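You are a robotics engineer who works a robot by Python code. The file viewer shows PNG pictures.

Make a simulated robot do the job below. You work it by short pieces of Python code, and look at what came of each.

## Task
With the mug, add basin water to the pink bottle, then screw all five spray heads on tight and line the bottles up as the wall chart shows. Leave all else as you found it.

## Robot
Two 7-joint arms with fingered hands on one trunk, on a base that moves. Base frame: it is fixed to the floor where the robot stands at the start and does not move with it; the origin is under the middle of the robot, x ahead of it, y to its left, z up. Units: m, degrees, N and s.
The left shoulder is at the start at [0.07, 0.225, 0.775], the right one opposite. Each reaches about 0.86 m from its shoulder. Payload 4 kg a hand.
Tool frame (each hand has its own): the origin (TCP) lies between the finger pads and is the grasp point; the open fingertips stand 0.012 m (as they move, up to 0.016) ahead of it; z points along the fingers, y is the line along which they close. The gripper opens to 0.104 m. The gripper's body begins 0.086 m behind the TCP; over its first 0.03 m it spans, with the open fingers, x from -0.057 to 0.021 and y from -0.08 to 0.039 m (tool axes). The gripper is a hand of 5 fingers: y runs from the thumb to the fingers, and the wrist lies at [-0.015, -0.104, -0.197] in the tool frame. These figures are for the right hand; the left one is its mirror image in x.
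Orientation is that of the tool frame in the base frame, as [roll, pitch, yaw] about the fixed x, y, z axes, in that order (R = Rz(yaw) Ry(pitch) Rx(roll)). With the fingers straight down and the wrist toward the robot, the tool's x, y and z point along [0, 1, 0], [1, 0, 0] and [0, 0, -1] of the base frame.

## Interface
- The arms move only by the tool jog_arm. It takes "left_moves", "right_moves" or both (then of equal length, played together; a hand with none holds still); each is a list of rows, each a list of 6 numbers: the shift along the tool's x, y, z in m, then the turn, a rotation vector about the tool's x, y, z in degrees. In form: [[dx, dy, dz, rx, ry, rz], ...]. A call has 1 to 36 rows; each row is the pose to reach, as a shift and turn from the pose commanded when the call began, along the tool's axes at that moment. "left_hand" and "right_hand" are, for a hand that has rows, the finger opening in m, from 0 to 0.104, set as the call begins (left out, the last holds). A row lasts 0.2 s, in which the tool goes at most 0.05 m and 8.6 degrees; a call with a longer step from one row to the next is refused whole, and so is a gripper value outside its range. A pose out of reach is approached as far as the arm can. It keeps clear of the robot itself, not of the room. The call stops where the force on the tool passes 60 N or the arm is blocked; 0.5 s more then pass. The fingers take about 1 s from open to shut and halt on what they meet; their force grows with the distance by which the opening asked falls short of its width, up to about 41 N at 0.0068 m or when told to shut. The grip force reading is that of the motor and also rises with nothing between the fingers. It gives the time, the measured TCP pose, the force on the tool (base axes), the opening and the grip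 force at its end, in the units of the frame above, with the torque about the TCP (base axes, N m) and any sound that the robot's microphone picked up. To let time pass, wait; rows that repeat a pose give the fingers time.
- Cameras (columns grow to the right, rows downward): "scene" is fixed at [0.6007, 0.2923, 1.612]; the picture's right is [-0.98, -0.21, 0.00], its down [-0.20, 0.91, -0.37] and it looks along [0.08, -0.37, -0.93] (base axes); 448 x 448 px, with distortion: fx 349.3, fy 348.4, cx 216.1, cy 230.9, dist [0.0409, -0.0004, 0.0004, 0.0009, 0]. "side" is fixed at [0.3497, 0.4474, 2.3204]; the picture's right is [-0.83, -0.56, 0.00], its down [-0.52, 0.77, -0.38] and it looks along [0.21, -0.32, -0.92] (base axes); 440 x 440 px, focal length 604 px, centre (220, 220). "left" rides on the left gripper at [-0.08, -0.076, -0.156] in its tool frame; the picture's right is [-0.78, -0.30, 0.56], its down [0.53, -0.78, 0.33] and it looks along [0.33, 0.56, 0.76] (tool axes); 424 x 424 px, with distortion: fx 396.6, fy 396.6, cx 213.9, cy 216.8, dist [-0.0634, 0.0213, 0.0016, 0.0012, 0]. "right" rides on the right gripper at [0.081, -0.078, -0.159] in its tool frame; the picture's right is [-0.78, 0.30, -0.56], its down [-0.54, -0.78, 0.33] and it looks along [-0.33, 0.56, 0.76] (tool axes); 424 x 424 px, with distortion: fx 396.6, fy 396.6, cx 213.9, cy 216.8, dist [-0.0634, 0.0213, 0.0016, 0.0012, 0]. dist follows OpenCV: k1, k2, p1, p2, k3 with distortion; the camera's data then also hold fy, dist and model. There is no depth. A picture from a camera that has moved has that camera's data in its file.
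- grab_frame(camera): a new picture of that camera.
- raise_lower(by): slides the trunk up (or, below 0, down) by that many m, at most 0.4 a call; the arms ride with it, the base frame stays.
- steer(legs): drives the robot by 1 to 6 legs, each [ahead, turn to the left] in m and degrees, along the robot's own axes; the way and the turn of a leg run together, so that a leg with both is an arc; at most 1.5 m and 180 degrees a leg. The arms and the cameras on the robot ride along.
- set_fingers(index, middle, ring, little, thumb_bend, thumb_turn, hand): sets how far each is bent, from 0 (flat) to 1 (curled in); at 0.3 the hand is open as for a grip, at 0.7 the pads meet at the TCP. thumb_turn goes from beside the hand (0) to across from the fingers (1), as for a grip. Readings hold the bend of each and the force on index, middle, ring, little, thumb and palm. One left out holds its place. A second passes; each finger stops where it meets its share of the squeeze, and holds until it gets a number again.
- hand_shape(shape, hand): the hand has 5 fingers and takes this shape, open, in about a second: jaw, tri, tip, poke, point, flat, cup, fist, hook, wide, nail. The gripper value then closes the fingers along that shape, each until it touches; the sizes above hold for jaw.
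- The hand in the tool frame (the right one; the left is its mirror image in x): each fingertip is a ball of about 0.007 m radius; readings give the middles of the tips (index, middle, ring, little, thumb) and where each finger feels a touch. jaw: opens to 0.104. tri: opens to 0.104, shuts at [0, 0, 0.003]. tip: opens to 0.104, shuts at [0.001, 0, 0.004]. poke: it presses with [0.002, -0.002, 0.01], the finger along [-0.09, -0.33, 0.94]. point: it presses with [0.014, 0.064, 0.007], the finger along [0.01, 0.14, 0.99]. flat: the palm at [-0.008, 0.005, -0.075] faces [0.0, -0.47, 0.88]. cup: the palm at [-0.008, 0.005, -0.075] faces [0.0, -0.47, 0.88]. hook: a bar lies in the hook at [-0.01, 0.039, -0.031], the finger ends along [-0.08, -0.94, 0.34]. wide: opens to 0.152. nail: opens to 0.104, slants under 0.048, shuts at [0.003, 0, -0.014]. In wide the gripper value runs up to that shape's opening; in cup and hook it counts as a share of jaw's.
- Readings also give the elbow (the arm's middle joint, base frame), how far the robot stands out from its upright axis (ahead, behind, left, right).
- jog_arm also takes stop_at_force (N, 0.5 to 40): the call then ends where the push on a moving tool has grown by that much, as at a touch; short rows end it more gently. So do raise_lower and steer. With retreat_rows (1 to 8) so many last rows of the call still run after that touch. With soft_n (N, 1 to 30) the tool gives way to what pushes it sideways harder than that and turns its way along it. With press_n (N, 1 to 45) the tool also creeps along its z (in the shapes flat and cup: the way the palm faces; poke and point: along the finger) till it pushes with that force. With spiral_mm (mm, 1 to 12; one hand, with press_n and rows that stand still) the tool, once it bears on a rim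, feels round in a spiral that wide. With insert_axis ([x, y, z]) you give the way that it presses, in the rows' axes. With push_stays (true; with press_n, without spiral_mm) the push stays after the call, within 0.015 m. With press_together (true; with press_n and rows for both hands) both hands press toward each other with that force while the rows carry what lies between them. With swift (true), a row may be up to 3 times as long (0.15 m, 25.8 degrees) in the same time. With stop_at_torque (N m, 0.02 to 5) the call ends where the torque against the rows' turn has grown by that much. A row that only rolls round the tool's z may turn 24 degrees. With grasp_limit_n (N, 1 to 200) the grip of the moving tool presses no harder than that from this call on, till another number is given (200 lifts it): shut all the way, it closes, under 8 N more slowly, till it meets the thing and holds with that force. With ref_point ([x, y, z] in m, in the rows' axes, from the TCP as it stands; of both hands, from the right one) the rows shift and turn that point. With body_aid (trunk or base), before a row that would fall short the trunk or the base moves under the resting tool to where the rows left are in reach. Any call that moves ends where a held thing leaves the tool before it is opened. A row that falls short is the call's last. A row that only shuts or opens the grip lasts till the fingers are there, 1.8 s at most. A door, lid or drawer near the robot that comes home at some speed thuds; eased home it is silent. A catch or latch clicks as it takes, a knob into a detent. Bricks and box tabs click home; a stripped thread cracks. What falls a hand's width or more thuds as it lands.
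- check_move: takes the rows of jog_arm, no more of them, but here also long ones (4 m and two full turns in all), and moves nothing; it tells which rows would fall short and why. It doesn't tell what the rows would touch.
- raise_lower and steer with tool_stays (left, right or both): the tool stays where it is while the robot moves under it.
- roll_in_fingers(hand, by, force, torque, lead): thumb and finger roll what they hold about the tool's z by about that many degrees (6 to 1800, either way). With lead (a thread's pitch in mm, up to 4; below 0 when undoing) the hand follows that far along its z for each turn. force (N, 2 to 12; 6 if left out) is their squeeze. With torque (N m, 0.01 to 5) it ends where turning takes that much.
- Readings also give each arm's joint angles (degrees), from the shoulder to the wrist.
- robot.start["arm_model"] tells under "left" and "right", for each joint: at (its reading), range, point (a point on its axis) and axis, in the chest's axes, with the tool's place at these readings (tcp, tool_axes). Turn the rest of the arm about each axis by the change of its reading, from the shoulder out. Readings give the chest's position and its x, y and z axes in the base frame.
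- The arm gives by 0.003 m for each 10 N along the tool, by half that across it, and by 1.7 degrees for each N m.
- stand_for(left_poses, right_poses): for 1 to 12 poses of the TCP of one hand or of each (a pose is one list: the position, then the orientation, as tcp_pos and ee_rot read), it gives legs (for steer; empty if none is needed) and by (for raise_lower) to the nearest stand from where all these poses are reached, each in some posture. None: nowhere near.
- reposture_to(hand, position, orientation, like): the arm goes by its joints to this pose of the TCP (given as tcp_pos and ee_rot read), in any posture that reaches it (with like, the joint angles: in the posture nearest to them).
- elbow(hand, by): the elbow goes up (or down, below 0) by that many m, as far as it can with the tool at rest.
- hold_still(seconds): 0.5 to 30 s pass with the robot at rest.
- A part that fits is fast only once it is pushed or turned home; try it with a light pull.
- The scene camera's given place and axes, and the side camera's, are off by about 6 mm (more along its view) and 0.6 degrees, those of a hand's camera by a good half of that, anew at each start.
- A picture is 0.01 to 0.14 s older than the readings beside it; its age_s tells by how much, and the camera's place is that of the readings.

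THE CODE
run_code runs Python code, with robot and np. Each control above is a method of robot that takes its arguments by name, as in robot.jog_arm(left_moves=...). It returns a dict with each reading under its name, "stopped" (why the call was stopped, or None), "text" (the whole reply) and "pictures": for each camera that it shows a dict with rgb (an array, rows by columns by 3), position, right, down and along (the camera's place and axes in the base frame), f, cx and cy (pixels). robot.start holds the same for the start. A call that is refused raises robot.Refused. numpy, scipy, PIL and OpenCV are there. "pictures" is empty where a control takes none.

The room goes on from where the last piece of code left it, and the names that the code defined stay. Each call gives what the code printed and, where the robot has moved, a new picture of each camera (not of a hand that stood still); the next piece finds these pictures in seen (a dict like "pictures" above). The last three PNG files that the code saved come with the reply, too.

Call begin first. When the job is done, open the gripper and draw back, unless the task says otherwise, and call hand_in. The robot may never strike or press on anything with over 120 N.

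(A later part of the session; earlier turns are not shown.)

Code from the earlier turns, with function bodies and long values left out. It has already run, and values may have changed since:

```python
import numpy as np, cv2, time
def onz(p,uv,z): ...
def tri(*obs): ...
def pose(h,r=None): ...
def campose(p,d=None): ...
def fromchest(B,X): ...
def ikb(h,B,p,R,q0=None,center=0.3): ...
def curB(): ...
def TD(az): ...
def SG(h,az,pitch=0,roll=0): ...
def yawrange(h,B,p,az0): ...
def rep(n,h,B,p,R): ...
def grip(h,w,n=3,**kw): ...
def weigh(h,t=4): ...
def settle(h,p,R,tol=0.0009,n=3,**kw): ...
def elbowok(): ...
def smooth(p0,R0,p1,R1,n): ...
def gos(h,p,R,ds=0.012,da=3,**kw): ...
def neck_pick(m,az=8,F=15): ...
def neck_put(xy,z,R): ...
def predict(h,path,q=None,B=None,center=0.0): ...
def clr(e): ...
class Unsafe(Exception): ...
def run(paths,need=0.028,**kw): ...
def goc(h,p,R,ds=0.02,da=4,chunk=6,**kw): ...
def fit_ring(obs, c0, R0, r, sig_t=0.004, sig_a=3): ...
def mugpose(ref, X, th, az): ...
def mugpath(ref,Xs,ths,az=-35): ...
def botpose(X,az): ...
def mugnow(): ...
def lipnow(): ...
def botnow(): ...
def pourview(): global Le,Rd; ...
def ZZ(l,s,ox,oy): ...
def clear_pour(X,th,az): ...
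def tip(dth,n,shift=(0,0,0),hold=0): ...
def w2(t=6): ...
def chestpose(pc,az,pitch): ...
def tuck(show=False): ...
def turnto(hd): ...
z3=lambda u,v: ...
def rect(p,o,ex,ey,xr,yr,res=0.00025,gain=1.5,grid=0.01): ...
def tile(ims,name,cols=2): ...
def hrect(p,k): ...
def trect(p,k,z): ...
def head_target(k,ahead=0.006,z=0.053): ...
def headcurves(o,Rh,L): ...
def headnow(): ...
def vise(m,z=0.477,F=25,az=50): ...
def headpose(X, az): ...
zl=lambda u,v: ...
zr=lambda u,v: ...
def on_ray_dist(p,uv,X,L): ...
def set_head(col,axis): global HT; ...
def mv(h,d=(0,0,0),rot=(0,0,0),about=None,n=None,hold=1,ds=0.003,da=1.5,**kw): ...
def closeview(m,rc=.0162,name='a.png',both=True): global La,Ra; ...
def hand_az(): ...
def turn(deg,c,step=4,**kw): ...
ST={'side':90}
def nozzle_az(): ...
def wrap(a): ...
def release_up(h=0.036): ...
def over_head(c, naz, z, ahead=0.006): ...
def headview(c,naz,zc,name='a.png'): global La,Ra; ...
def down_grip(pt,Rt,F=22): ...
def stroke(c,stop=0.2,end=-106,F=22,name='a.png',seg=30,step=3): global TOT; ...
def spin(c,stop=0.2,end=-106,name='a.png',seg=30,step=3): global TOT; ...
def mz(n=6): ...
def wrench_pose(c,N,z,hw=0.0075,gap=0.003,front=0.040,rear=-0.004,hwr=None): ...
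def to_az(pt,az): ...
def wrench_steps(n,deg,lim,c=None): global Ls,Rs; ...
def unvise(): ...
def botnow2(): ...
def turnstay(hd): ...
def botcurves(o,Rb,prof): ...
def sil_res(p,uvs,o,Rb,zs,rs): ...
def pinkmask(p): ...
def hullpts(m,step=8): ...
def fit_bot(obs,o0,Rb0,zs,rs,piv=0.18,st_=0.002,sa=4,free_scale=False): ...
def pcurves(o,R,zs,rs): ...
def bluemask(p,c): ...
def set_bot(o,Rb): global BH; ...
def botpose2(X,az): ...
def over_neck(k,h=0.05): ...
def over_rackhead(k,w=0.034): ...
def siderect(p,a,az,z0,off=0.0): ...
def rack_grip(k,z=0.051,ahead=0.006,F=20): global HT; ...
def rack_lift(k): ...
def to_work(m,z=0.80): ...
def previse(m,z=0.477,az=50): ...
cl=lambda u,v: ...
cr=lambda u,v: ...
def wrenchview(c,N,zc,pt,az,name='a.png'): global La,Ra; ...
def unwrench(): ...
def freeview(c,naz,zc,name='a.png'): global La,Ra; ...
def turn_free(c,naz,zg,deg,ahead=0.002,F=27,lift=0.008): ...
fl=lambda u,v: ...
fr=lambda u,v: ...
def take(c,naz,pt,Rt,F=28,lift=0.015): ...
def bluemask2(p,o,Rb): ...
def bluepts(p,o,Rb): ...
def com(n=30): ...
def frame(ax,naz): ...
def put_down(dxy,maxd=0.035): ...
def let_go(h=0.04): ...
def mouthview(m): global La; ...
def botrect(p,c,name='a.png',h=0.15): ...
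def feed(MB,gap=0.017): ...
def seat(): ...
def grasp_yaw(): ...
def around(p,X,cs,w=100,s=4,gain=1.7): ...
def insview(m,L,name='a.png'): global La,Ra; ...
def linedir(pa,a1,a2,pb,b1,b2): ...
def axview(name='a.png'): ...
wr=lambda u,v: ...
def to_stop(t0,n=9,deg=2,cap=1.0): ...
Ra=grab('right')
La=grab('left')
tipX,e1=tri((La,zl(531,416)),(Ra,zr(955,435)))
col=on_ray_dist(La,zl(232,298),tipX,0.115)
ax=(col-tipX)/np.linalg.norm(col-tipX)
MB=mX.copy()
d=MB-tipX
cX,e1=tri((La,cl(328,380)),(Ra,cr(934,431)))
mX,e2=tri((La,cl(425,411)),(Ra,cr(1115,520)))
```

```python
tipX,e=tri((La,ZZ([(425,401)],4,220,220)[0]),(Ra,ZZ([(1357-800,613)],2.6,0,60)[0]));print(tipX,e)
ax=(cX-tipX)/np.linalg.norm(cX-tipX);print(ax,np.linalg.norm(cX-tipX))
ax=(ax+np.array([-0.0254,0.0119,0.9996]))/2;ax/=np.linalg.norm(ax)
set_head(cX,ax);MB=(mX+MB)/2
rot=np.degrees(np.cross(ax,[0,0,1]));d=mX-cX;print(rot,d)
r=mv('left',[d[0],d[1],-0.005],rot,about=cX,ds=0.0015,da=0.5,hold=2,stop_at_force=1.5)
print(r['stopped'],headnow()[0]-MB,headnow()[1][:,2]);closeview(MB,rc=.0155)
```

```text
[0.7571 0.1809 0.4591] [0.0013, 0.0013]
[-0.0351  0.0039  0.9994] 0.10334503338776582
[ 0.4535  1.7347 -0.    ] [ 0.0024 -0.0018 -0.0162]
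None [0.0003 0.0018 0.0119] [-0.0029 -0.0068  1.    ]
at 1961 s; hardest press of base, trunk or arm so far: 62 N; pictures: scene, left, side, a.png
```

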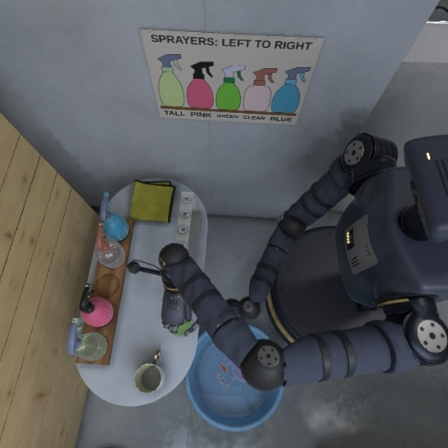

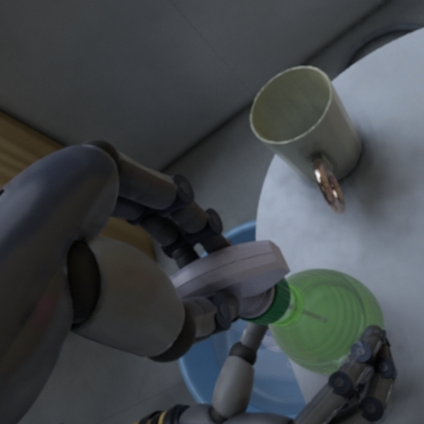

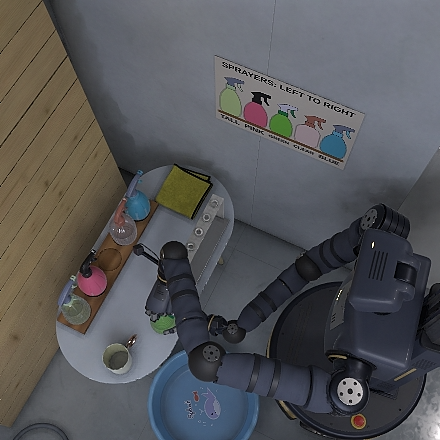

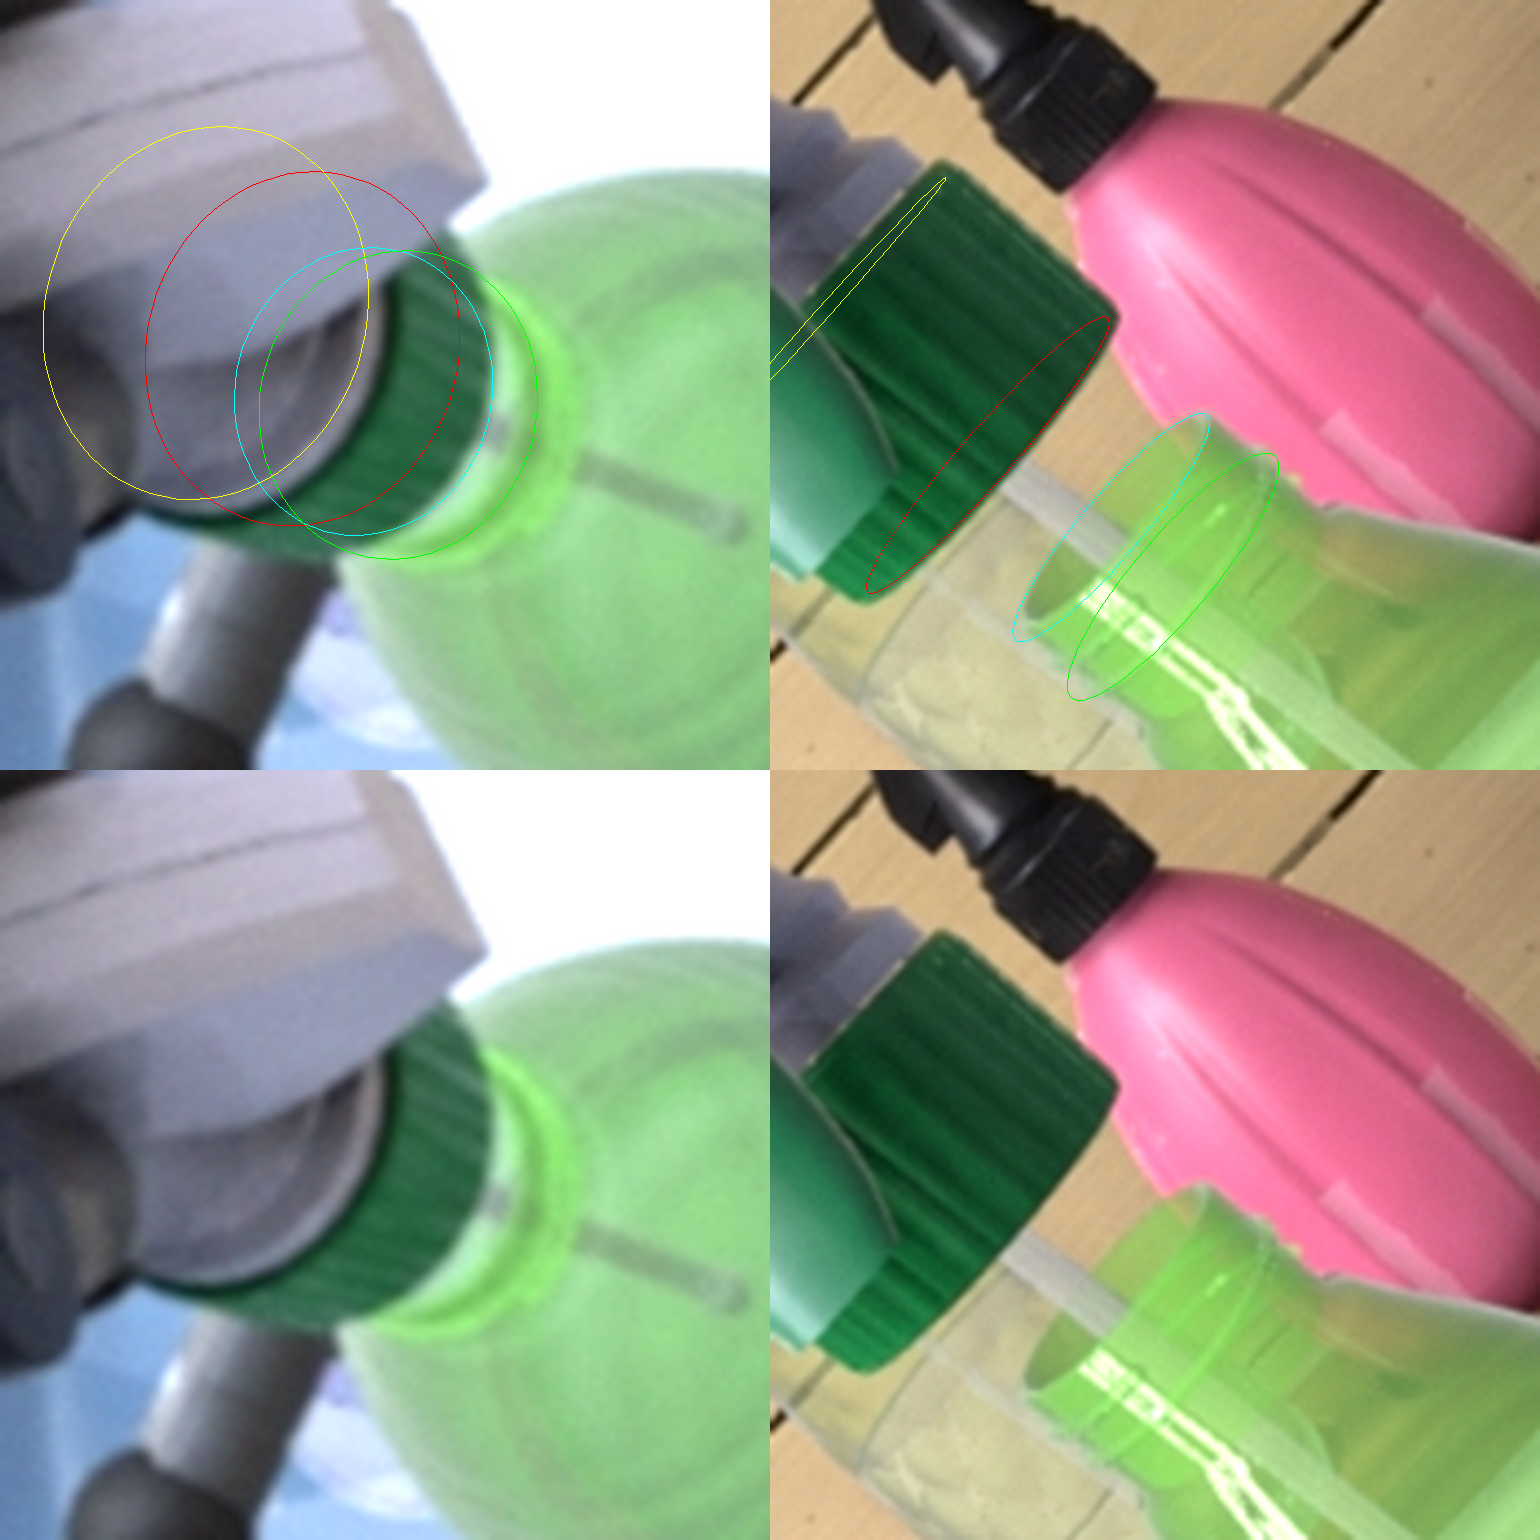

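```python
weigh('left',0.6);print(headnow()[0]-MB,headnow()[1][:,2]);closeview(MB,rc=.0155,both=False)
cX,e1=tri((La,cl(328,380)),(Ra,cr(989,459)));mX,e2=tri((La,cl(385,409)),(Ra,cr(1115,520)))
print(cX,e1,mX,e2,cX-mX,MB)
```

```text
left mean F [0.35, 0.05, 0.09] M [0.02, 0.0, 0.02] ff [9.6, 10.2, 0.0, 0.1, 19.9, 0.0]
[0.0004 0.0018 0.0121] [-0.0049 -0.0054  1.    ]
[0.7563 0.1803 0.5568] [0.002, 0.002] [0.7567 0.1786 0.5456] [0.001, 0.001] [-0.0004  0.0017  0.0111] [0.7554 0.1797 0.5462]
at 1962 s; hardest press of base, trunk or arm so far: 62 N; pictures: scene, side, a.png
```

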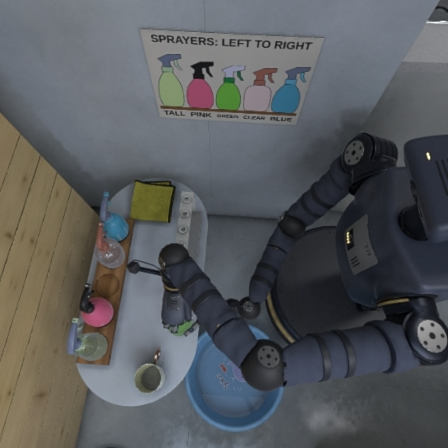

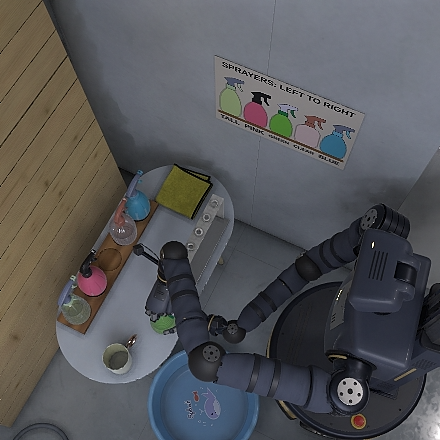

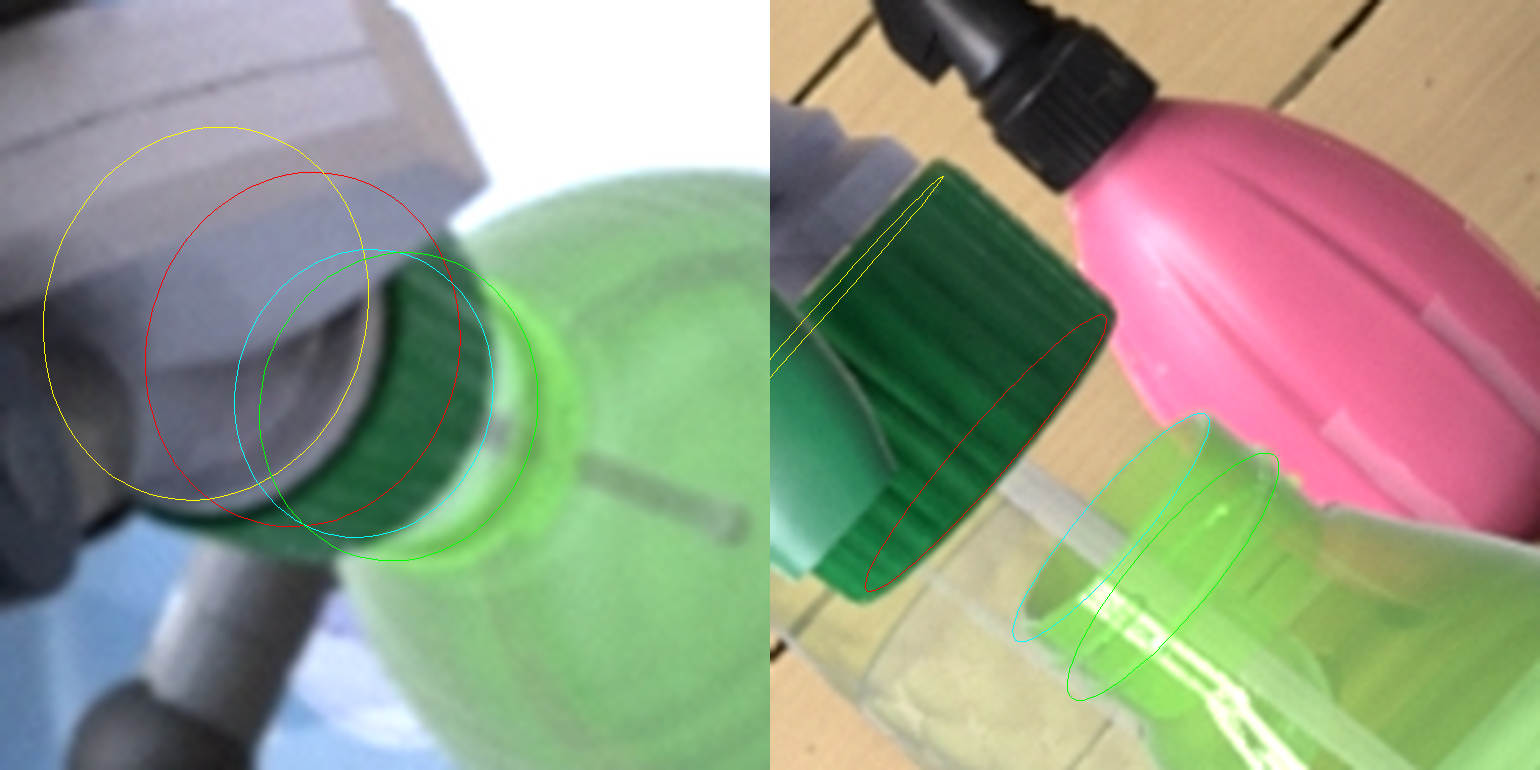

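```python
p0=pose('left')[0]
r=mv('left',[0.0008,-0.0019,-0.002],n=3,hold=3);weigh('left',0.6)
print(pose('left')[0]-p0,headnow()[0]-MB,headnow()[1][:,2]);closeview(MB,rc=.0155)
```

```text
left mean F [0.04, -0.07, -0.11] M [-0.02, 0.0, -0.03] ff [9.7, 10.1, 0.1, 0.0, 19.8, 0.1]
[ 0.0012 -0.0042 -0.0026] [ 0.0016 -0.0024  0.0095] [-0.0049 -0.0054  1.    ]
at 1963 s; hardest press of base, trunk or arm so far: 62 N; pictures: scene, side, a.png
```

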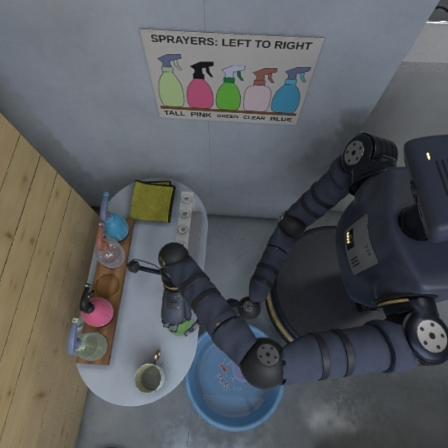

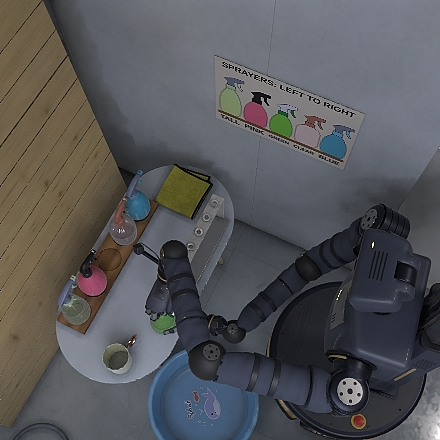

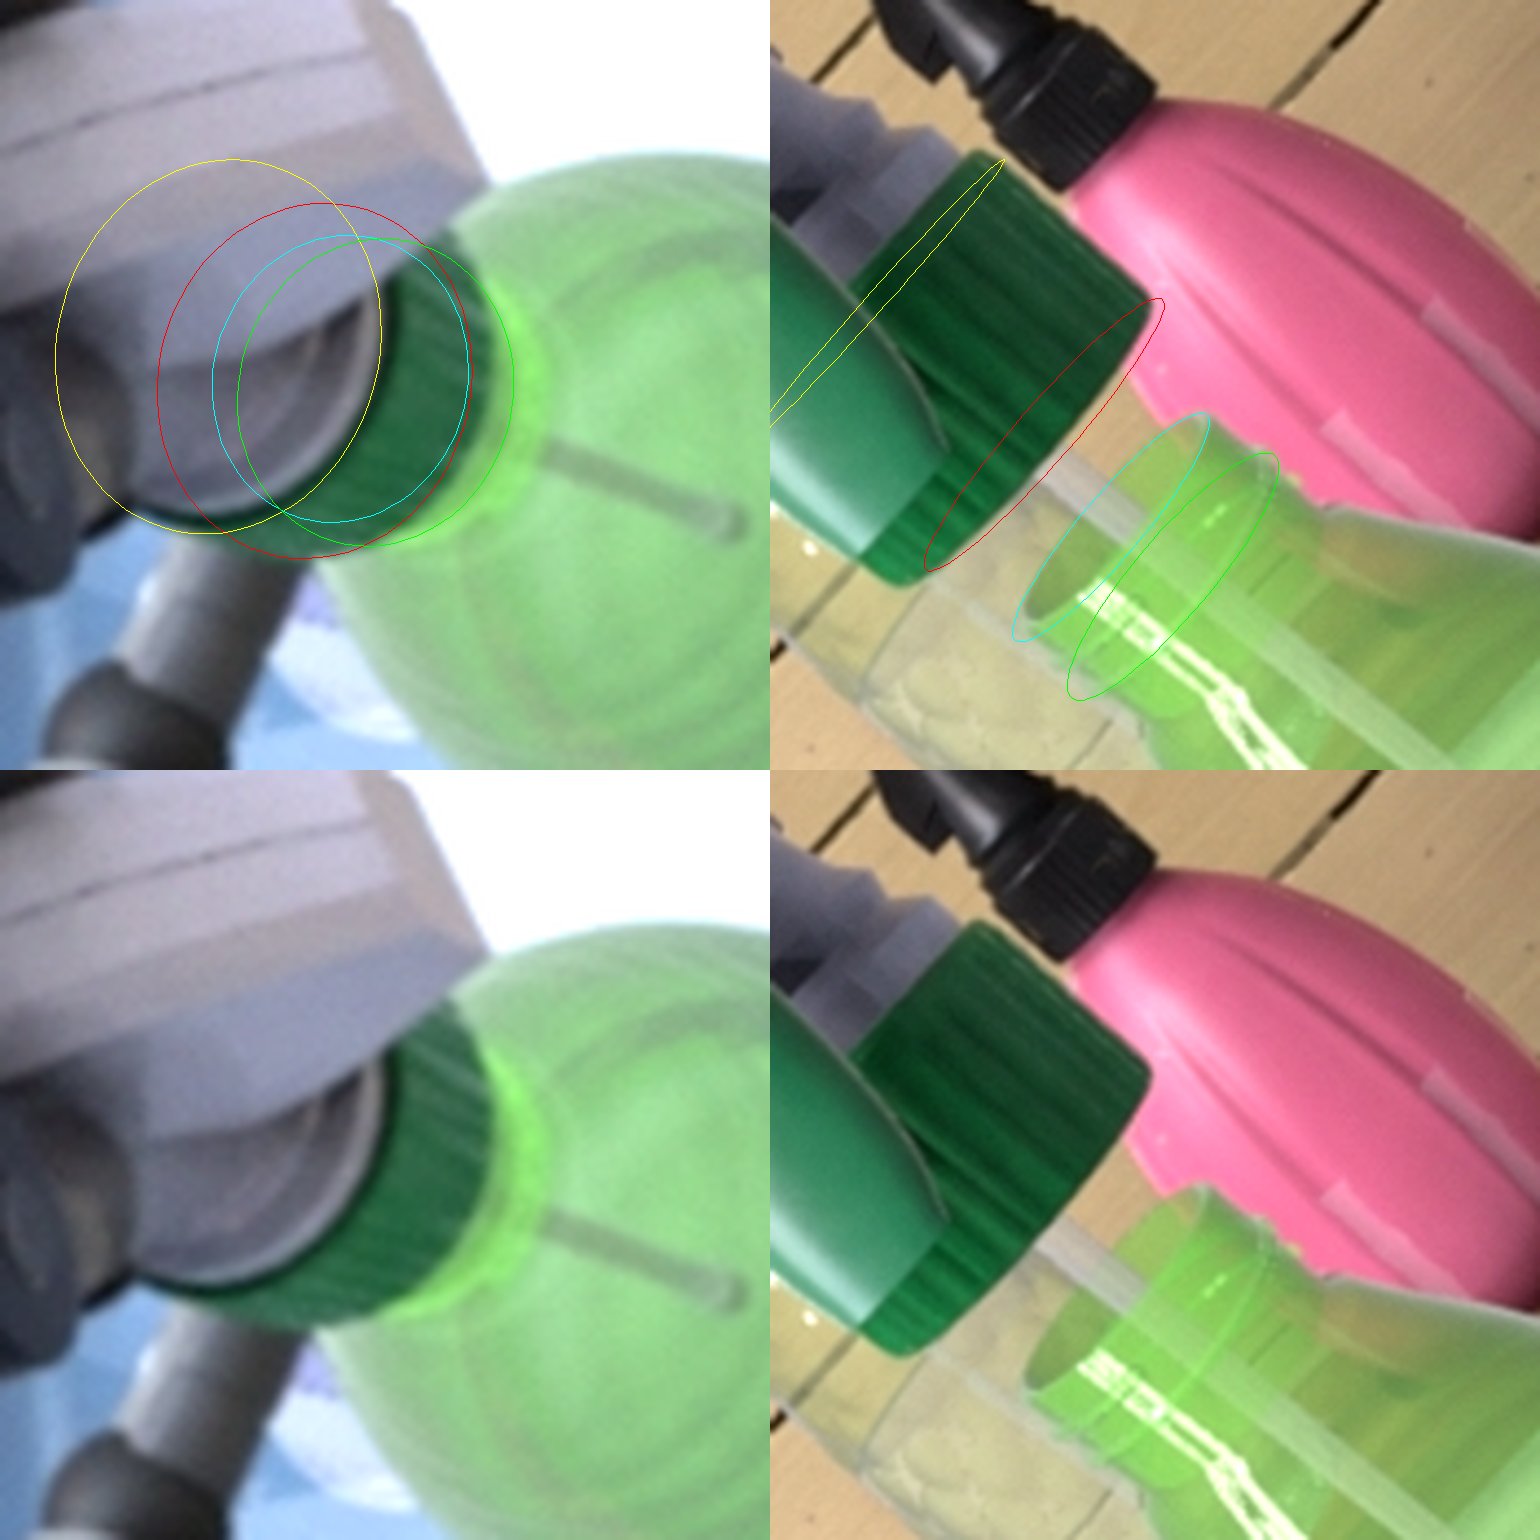

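```python
cX,e1=tri((La,cl(328,380)),(Ra,cr(1027,448)));mX,e2=tri((La,cl(352,388)),(Ra,cr(1115,520)))
print(cX,e1,mX,e2,cX-mX,MB)
print(onz(La,cl(328,380),0.5462+0.0097)-onz(La,cl(352,388),0.5462))
print(campose(La)[0],campose(Ra)[0])
```

```text
[0.7578 0.1783 0.5551] [0.0015, 0.0015] [0.7562 0.1789 0.5459] [0.0005, 0.0005] [ 0.0015 -0.0006  0.0092] [0.7554 0.1797 0.5462]
[ 0.0022 -0.0017  0.0097]
[0.8568 0.1053 0.7728] [0.6053 0.1234 0.5792]
at 1963 s; hardest press of base, trunk or arm so far: 62 N; pictures: none, as the robot has not moved
```

```python
r=mv('left',[-0.0012,0.0004,0],n=2,hold=2)
s=seat()
```

```text
STOPPED: stopped in row 20 (left hand): the force on the tool changed by as much as was asked; the commanded pose now lies on the row's line, as far along as the tool got
left mean F [0.13, 0.34, 1.18] M [0.02, -0.01, -0.03] ff [11.2, 10.1, 0.0, 0.1, 21.3, 0.1]
sank 0.01970000000000005 [ 0.002  -0.0011 -0.0101] [0.7549 0.1774 0.5908]
at 1969 s; hardest press of base, trunk or arm so far: 62 N; pictures: scene, left, side, b.png
```

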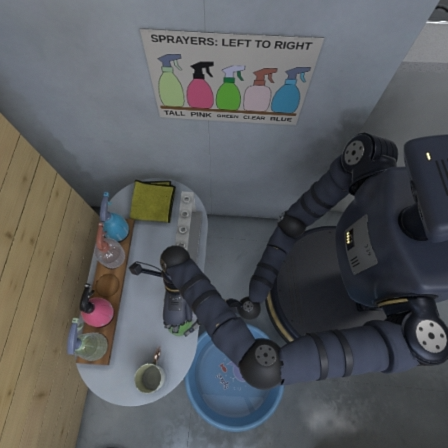

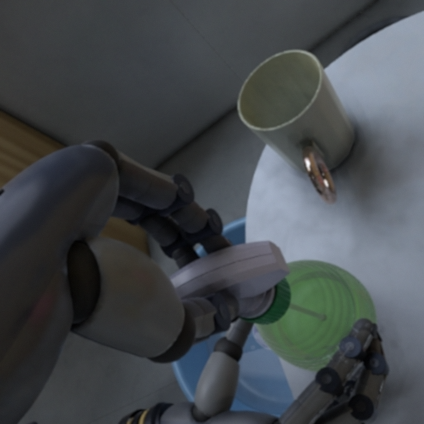

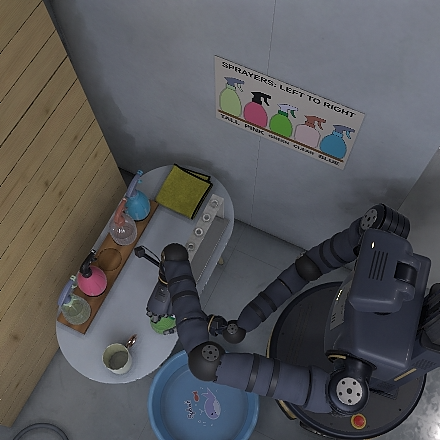

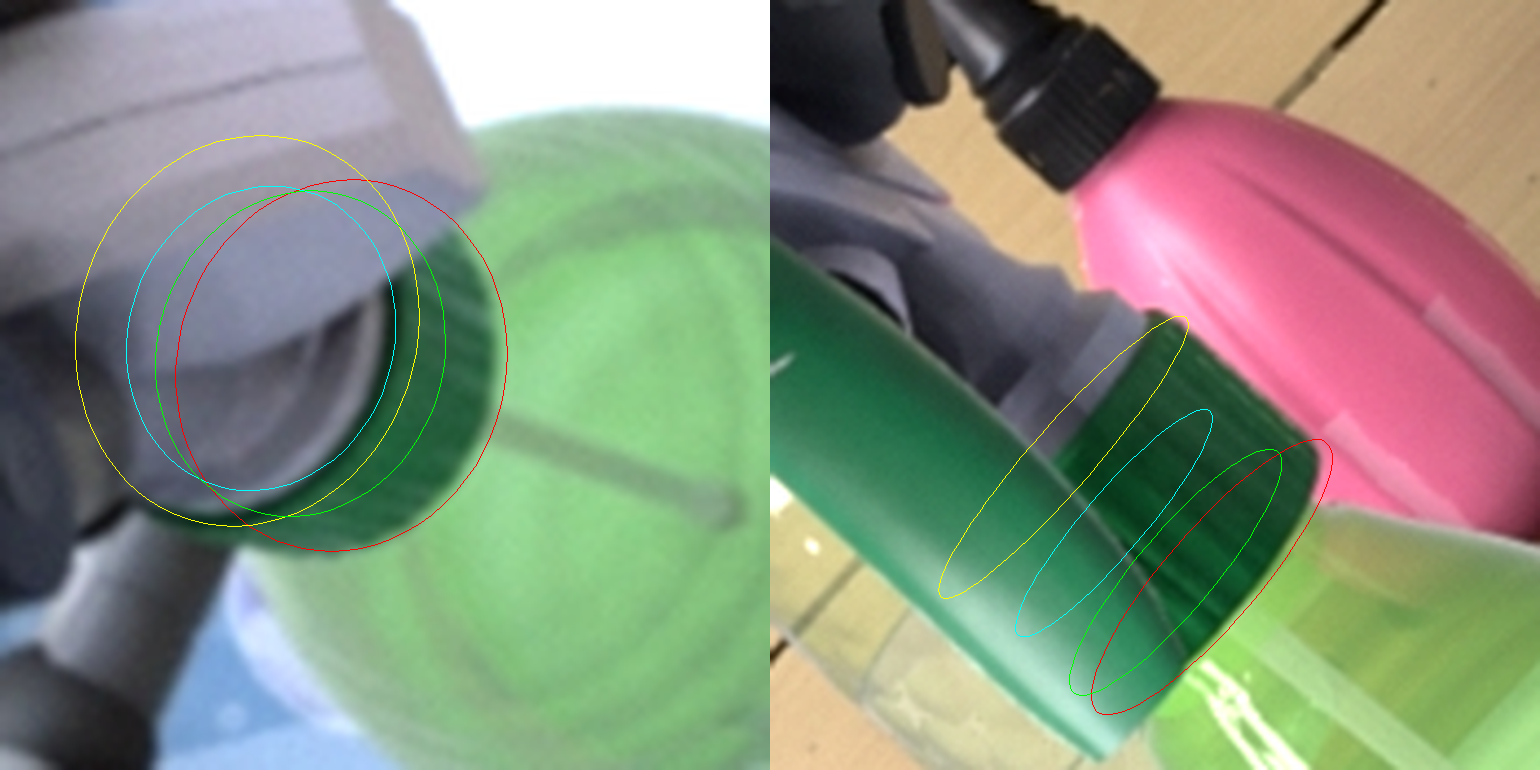

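```python
ZSEAT=pose('left')[0][2];ZC=ZSEAT-0.0557-0.004
AXP=np.array([0.7560,0.1793]);TOT=0
hit=spin(AXP);print(nozzle_az(),pose('left')[0])
```

```text
az 99.9 -> 70.2 z 0.5912 F [0.51, 0.5, 2.37] M [0.0, -0.01, -0.01] RM [-0.08, -0.08, 0.01] ff [11.6, 10.2, 0.0, 0.0, 21.1, 0.0] tips [0.0151, 0.0143, -0.0127]
az 70.2 -> 40.1 z 0.5907 F [0.42, 0.09, 2.14] M [-0.02, -0.01, 0.06] RM [-0.07, -0.06, -0.03] ff [11.2, 10.5, 0.0, 0.0, 21.0, 0.1] tips [0.0151, 0.0143, -0.0134]
az 40.1 -> 9.7 z 0.5904 F [0.97, 0.21, 2.84] M [0.03, 0.02, 0.07] RM [-0.07, -0.07, -0.04] ff [11.3, 11.1, 0.1, 0.0, 20.8, 0.1] tips [0.0149, 0.0143, -0.0134]
az 9.7 -> -20.1 z 0.5890 F [1.71, 0.03, 2.2] M [0.03, -0.03, 0.02] RM [-0.09, -0.13, -0.05] ff [11.4, 10.9, 0.1, 0.0, 20.5, 0.0] tips [0.0149, 0.0143, -0.0134]
az -20.1 -> -50.0 z 0.5903 F [2.61, -0.96, 2.19] M [-0.03, 0.03, 0.04] RM [-0.19, -0.18, -0.02] ff [11.8, 10.8, 0.0, 0.1, 20.0, 0.1] tips [0.0149, 0.0143, -0.0134]
az -50.0 -> -80.3 z 0.5884 F [2.69, -1.62, 2.47] M [0.04, -0.01, 0.03] RM [-0.2, -0.19, -0.06] ff [11.6, 10.6, 0.0, 0.1, 20.1, 0.0] tips [0.0149, 0.0143, -0.0134]
az -80.3 -> -105.8 z 0.5881 F [3.36, -2.01, 2.4] M [-0.02, -0.04, 0.03] RM [-0.27, -0.22, -0.04] ff [11.5, 10.1, 0.0, 0.0, 20.5, 0.0] tips [0.0149, 0.0143, -0.0134]
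total 205.6979057527157 hit False
-15.157525188593201 [0.7572 0.1801 0.5881]
at 1988 s; hardest press of base, trunk or arm so far: 62 N; pictures: scene, left, side, a.png
```

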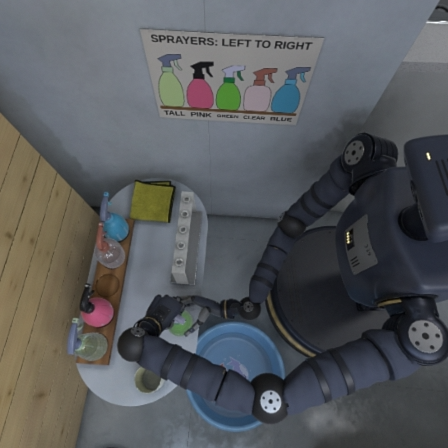

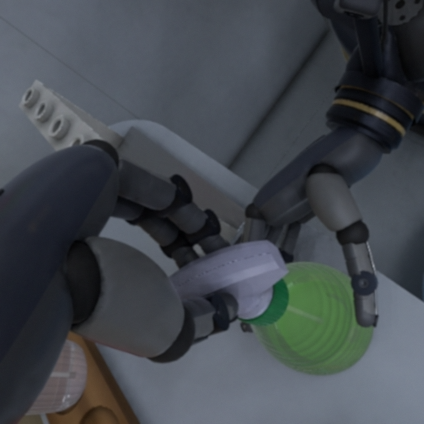

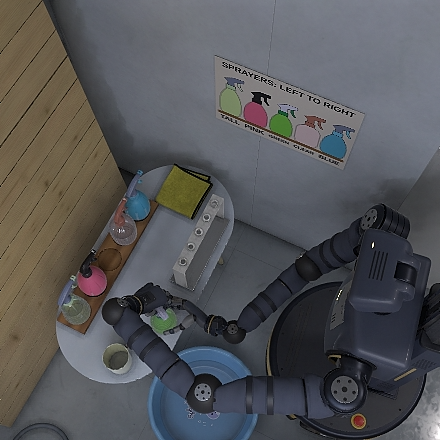

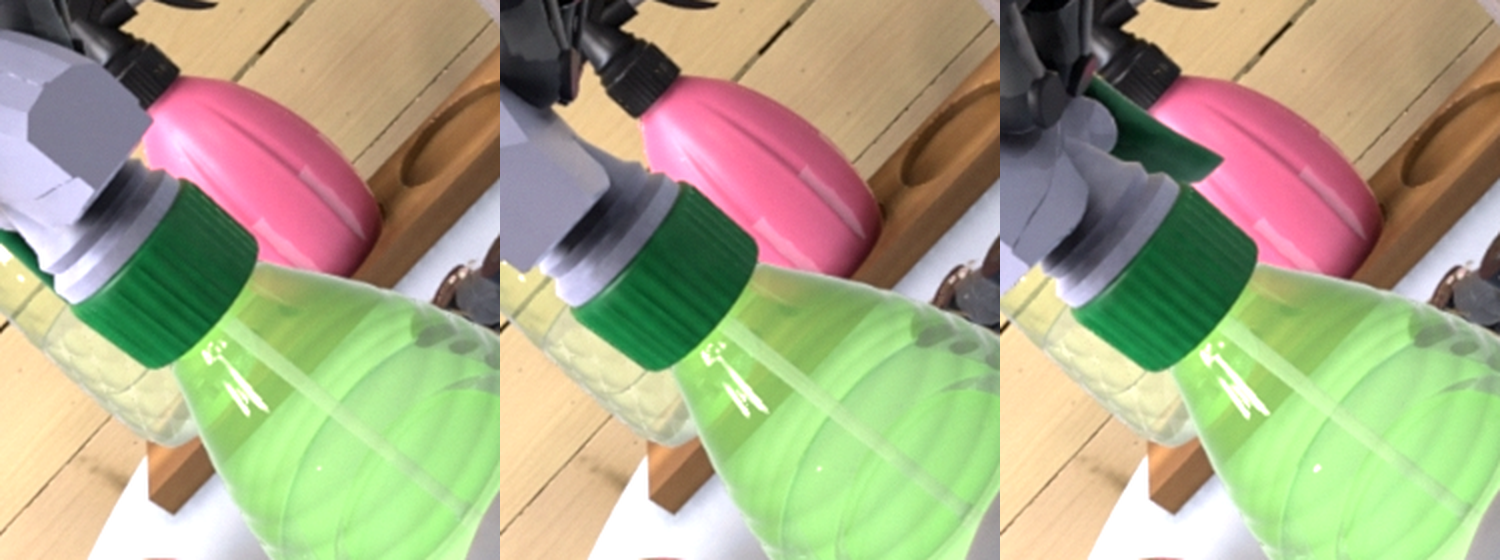

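```python
hit=stroke(AXP);print(nozzle_az(),pose('left')[0],ST)
```

```text
left w 0.0369 f 0.0 [0.0, 0.0, 0.1, 0.0, 0.0, 0.1] F [0.8, 0.3, 0.7] M [0.01, 0.04, -0.01] tips [[-0.009, 0.0246, 0.0037], [0.0093, 0.0255, 0.0046], [0.0256, -0.0068, -0.0555], [0.0369, -0.0078, -0.0624], [0.0002, -0.0257, 0.003]]
settled left [ 0.0004 -0.0003 -0.0007] [-0.   0.3  0.1]
left w 0.0145 f 22.0 [10.7, 9.6, 0.0, 0.0, 20.4, 0.0] F [-0.4, 0.4, 0.1] M [-0.01, 0.0, 0.02] tips [[-0.0087, 0.0133, 0.0031], [0.0094, 0.0142, 0.0035], [0.0258, -0.0077, -0.0589], [0.036, -0.0079, -0.0661], [-0.0002, -0.015, 0.0016]]
az 74.7 -> 44.9 z 0.5874 F [-0.64, 0.28, 3.45] M [0.0, -0.02, 0.02] RM [-0.08, -0.05, -0.06] ff [10.5, 9.4, 0.0, 0.0, 20.0, 0.0] tips [0.0133, 0.0142, -0.0154]
az 44.9 -> 14.9 z 0.5866 F [1.0, 0.32, 3.06] M [0.04, -0.07, 0.05] RM [-0.1, -0.11, -0.04] ff [11.3, 9.7, 0.1, 0.0, 20.7, 0.0] tips [0.0121, 0.0138, -0.0154]
az 14.9 -> -14.7 z 0.5872 F [0.06, -0.43, 3.55] M [0.02, 0.03, 0.01] RM [-0.19, -0.14, -0.03] ff [11.6, 9.0, 0.1, 0.0, 20.6, 0.1] tips [0.0132, 0.0138, -0.0154]
az -14.7 -> -44.8 z 0.5855 F [1.03, 0.07, 2.76] M [0.0, 0.01, 0.04] RM [-0.14, -0.05, -0.04] ff [11.1, 10.4, 0.0, 0.0, 20.9, 0.1] tips [0.0118, 0.0134, -0.0154]
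az -44.8 -> -74.9 z 0.5845 F [0.97, 0.32, 2.77] M [0.0, 0.0, 0.04] RM [-0.14, -0.09, -0.07] ff [10.8, 10.6, 0.0, 0.0, 21.5, 0.0] tips [0.012, 0.0134, -0.0154]
az -74.9 -> -105.0 z 0.5850 F [2.12, -0.11, 3.48] M [0.02, 0.04, 0.05] RM [-0.19, -0.15, -0.02] ff [11.3, 10.0, 0.0, 0.1, 21.6, 0.0] tips [0.012, 0.0127, -0.0154]
total 385.39825481980665 hit False
-195.75434646727703 [0.7504 0.1797 0.585 ] {'side': -90}
at 2018 s; hardest press of base, trunk or arm so far: 62 N; pictures: scene, left, side, a.png
```

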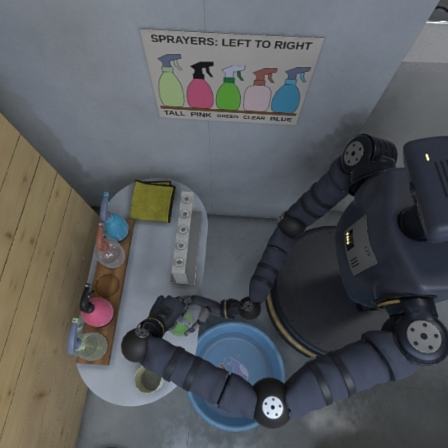

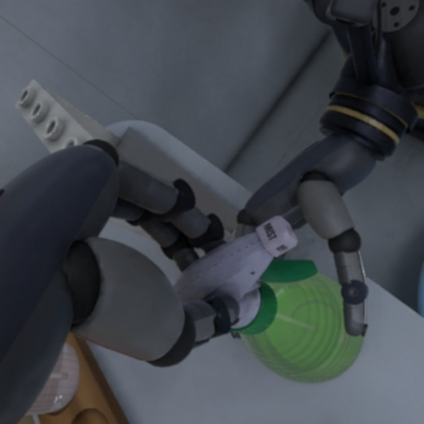

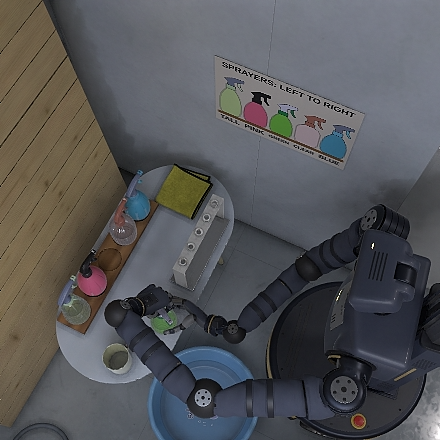

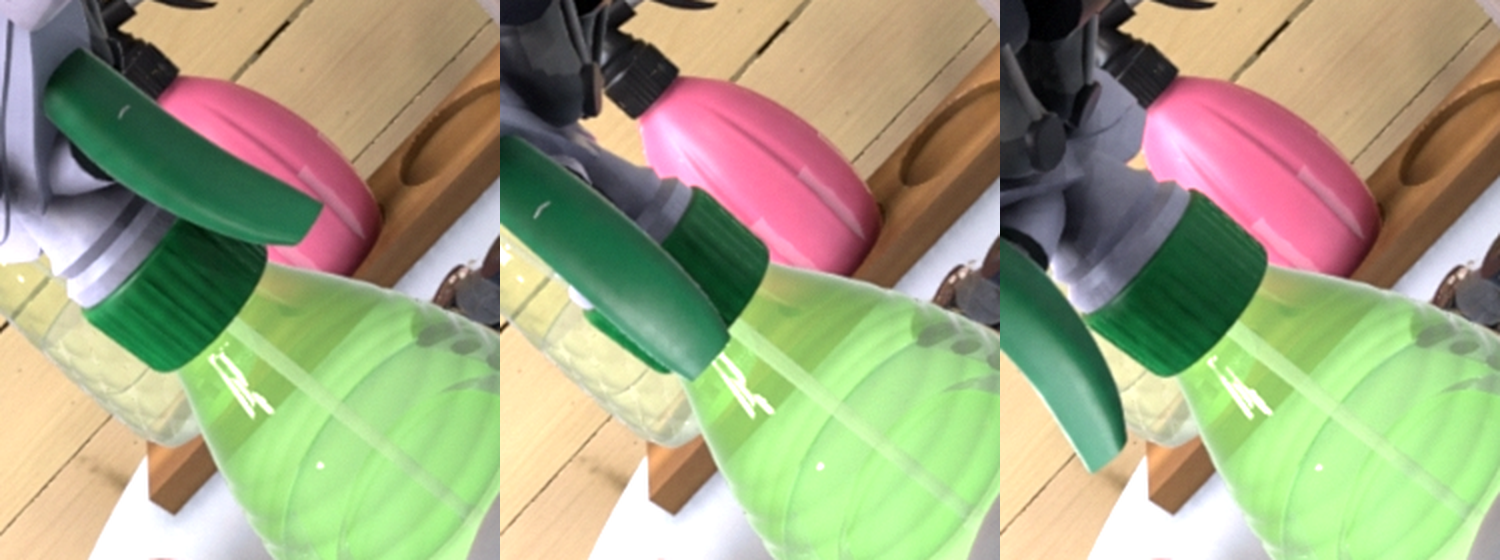

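```python
grip('right',0.0,n=3,grasp_limit_n=40)
hit=stroke(AXP,F=28,seg=12,step=2.5,end=20);print(nozzle_az(),pose('left')[0],ST)
```

```text
right w 0.0801 f 39.9 [17.6, 13.4, 6.0, 0.1, 36.0, 0.0] F [-1.8, 0.2, 1.4] M [-0.22, -0.12, -0.03] tips [[0.0065, 0.0427, 0.0046], [-0.0111, 0.0462, 0.004], [-0.0283, 0.0452, 0.0001], [-0.0425, 0.042, -0.0118], [0.0, -0.0403, 0.0042]]
left w 0.0368 f 0.1 [0.1, 0.0, 0.0, 0.0, 0.0, 0.1] F [-0.2, -0.6, 0.6] M [-0.01, -0.04, 0.0] tips [[-0.0086, 0.0247, 0.0039], [0.0095, 0.0255, 0.0042], [0.0252, -0.007, -0.0564], [0.0361, -0.0099, -0.0615], [0.0012, -0.026, 0.0027]]
settled left [ 0.0011 -0.0004 -0.0005] [ 0.1 -0.  -0.1]
left w 0.01 f 28.3 [16.8, 12.3, 0.0, 0.1, 29.5, 0.1] F [-0.7, 1.0, 0.1] M [-0.03, 0.02, 0.02] tips [[-0.0124, 0.0114, 0.0037], [0.0142, 0.0102, 0.0037], [0.0243, -0.0056, -0.0637], [0.0354, -0.0072, -0.0694], [-0.0012, -0.016, 0.0029]]
az 74.3 -> 62.7 z 0.5857 F [-1.0, 0.76, 3.05] M [0.0, 0.03, -0.05] RM [-0.09, 0.01, 0.04] ff [14.0, 13.9, 0.0, 0.0, 27.3, 0.0] tips [0.011, 0.0109, -0.0166]
az 62.7 -> 50.4 z 0.5843 F [1.32, 0.58, 2.12] M [0.03, -0.03, 0.05] RM [-0.11, -0.03, 0.0] ff [16.9, 14.4, 0.0, 0.1, 26.7, 0.0] tips [0.0098, 0.0117, -0.0156]
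az 50.4 -> 38.3 z 0.5846 F [-0.19, 0.54, 3.48] M [-0.02, 0.01, -0.04] RM [-0.11, -0.01, 0.01] ff [16.7, 10.5, 0.0, 0.0, 27.4, 0.0] tips [0.0114, 0.0083, -0.0157]
az 38.3 -> 26.5 z 0.5848 F [-0.32, 0.58, 2.82] M [0.02, 0.02, 0.14] RM [-0.11, -0.02, -0.14] ff [14.9, 14.7, 0.1, 0.0, 28.2, 0.0] tips [0.0114, 0.0106, -0.0159]
az 26.5 -> 20.3 z 0.5848 F [0.04, 0.55, 2.7] M [0.04, 0.0, 0.23] RM [-0.16, -0.07, -0.21] ff [16.3, 12.6, 0.0, 0.0, 27.9, 0.1] tips [0.0114, 0.0101, -0.0159]
up): [-0.319, 0.621]
robot x, y, heading: [0.2077, -0.0993, 15.3]
stands out: [0.652, 0.27, 0.474, 0.308]
chest position: [0.2091, -0.1007, 0.8272]
chest axes: [[0.9644, 0.2645, 0.0004], [-0.2645, 0.9644, 0.0], [-0.0003, -0.0001, 1.0]]
hardest press of base, trunk or arm so far: 62 N
stops so far: 2
total 439.39860386616294 hit True
111.83122408002691 [0.7535 0.1856 0.5848] {'side': 90}
at 2044 s; hardest press of base, trunk or arm so far: 62 N; pictures: scene, right, left, side, a.png
```

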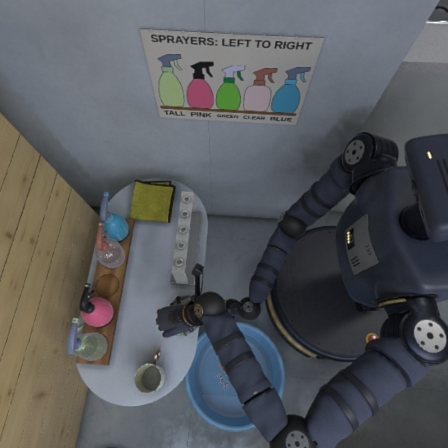

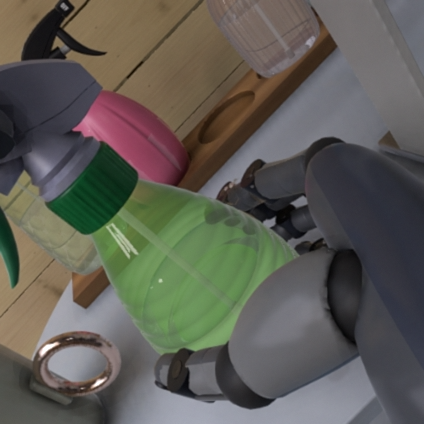

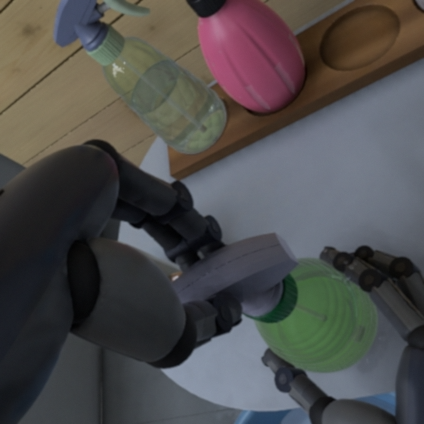

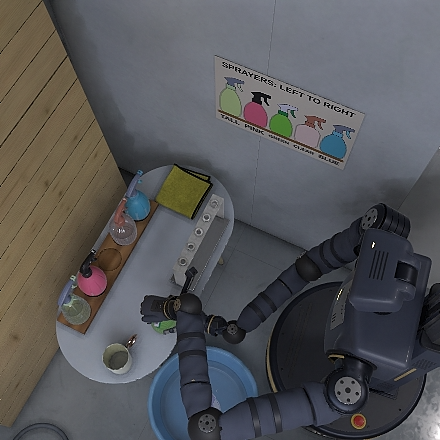

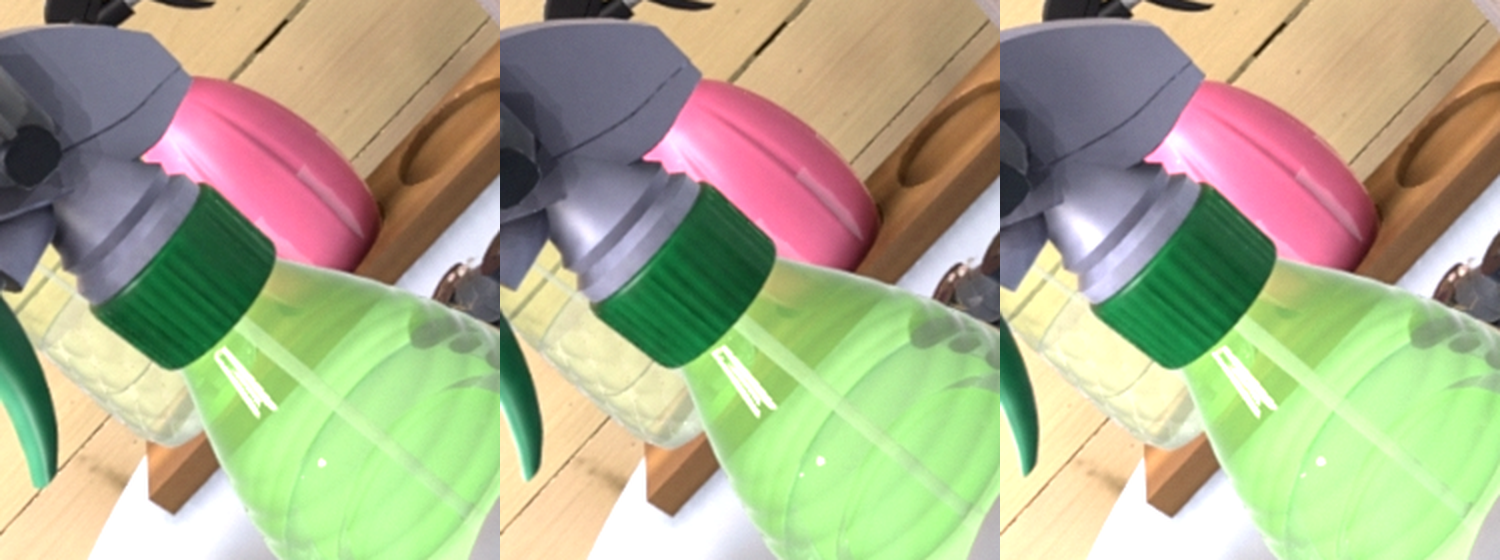

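```python
print(ZC,pose('left')[0][2]-0.0557)
release_up(0.038)
ZC=0.5300;N=119
pt,az,w=wrench_pose(AXP,N,ZC+0.054,hw=0.0095,hwr=0.0115,front=0.029,rear=-0.012);print(pt,az,w)
grip('left',w,grasp_limit_n=200)
to_az(pt+[0,0,.038],az);wrenchview(AXP,N,ZC,pt,az)
```

```text
0.5311 0.5291
left w 0.0364 f 0.1 [0.0, 0.1, 0.0, 0.0, 0.0, 0.0] F [0.1, -0.1, -0.1] M [0.04, -0.02, 0.01] tips [[-0.008, 0.0243, 0.0036], [0.0089, 0.0251, 0.0034], [0.0249, -0.0075, -0.0559], [0.0359, -0.008, -0.0624], [-0.0004, -0.0272, 0.0028]]
[0.7538 0.1919 0.584 ] -7.667382994333565 0.042568542494923804
left w 0.0412 f 0.1 [0.0, 0.0, 0.1, 0.0, 0.1, 0.0] F [0.0, -0.2, -0.8] M [-0.03, 0.01, -0.02] tips [[-0.0075, 0.0279, 0.0036], [0.0088, 0.0279, 0.0039], [0.0249, -0.0075, -0.0559], [0.0368, -0.0088, -0.0613], [0.0002, -0.0289, 0.0023]]
settled left [0.0005 0.0002 0.0002] [-0.1  0.1 -0.3]
at 2051 s; hardest press of base, trunk or arm so far: 62 N; pictures: scene, left, side, a.png
```

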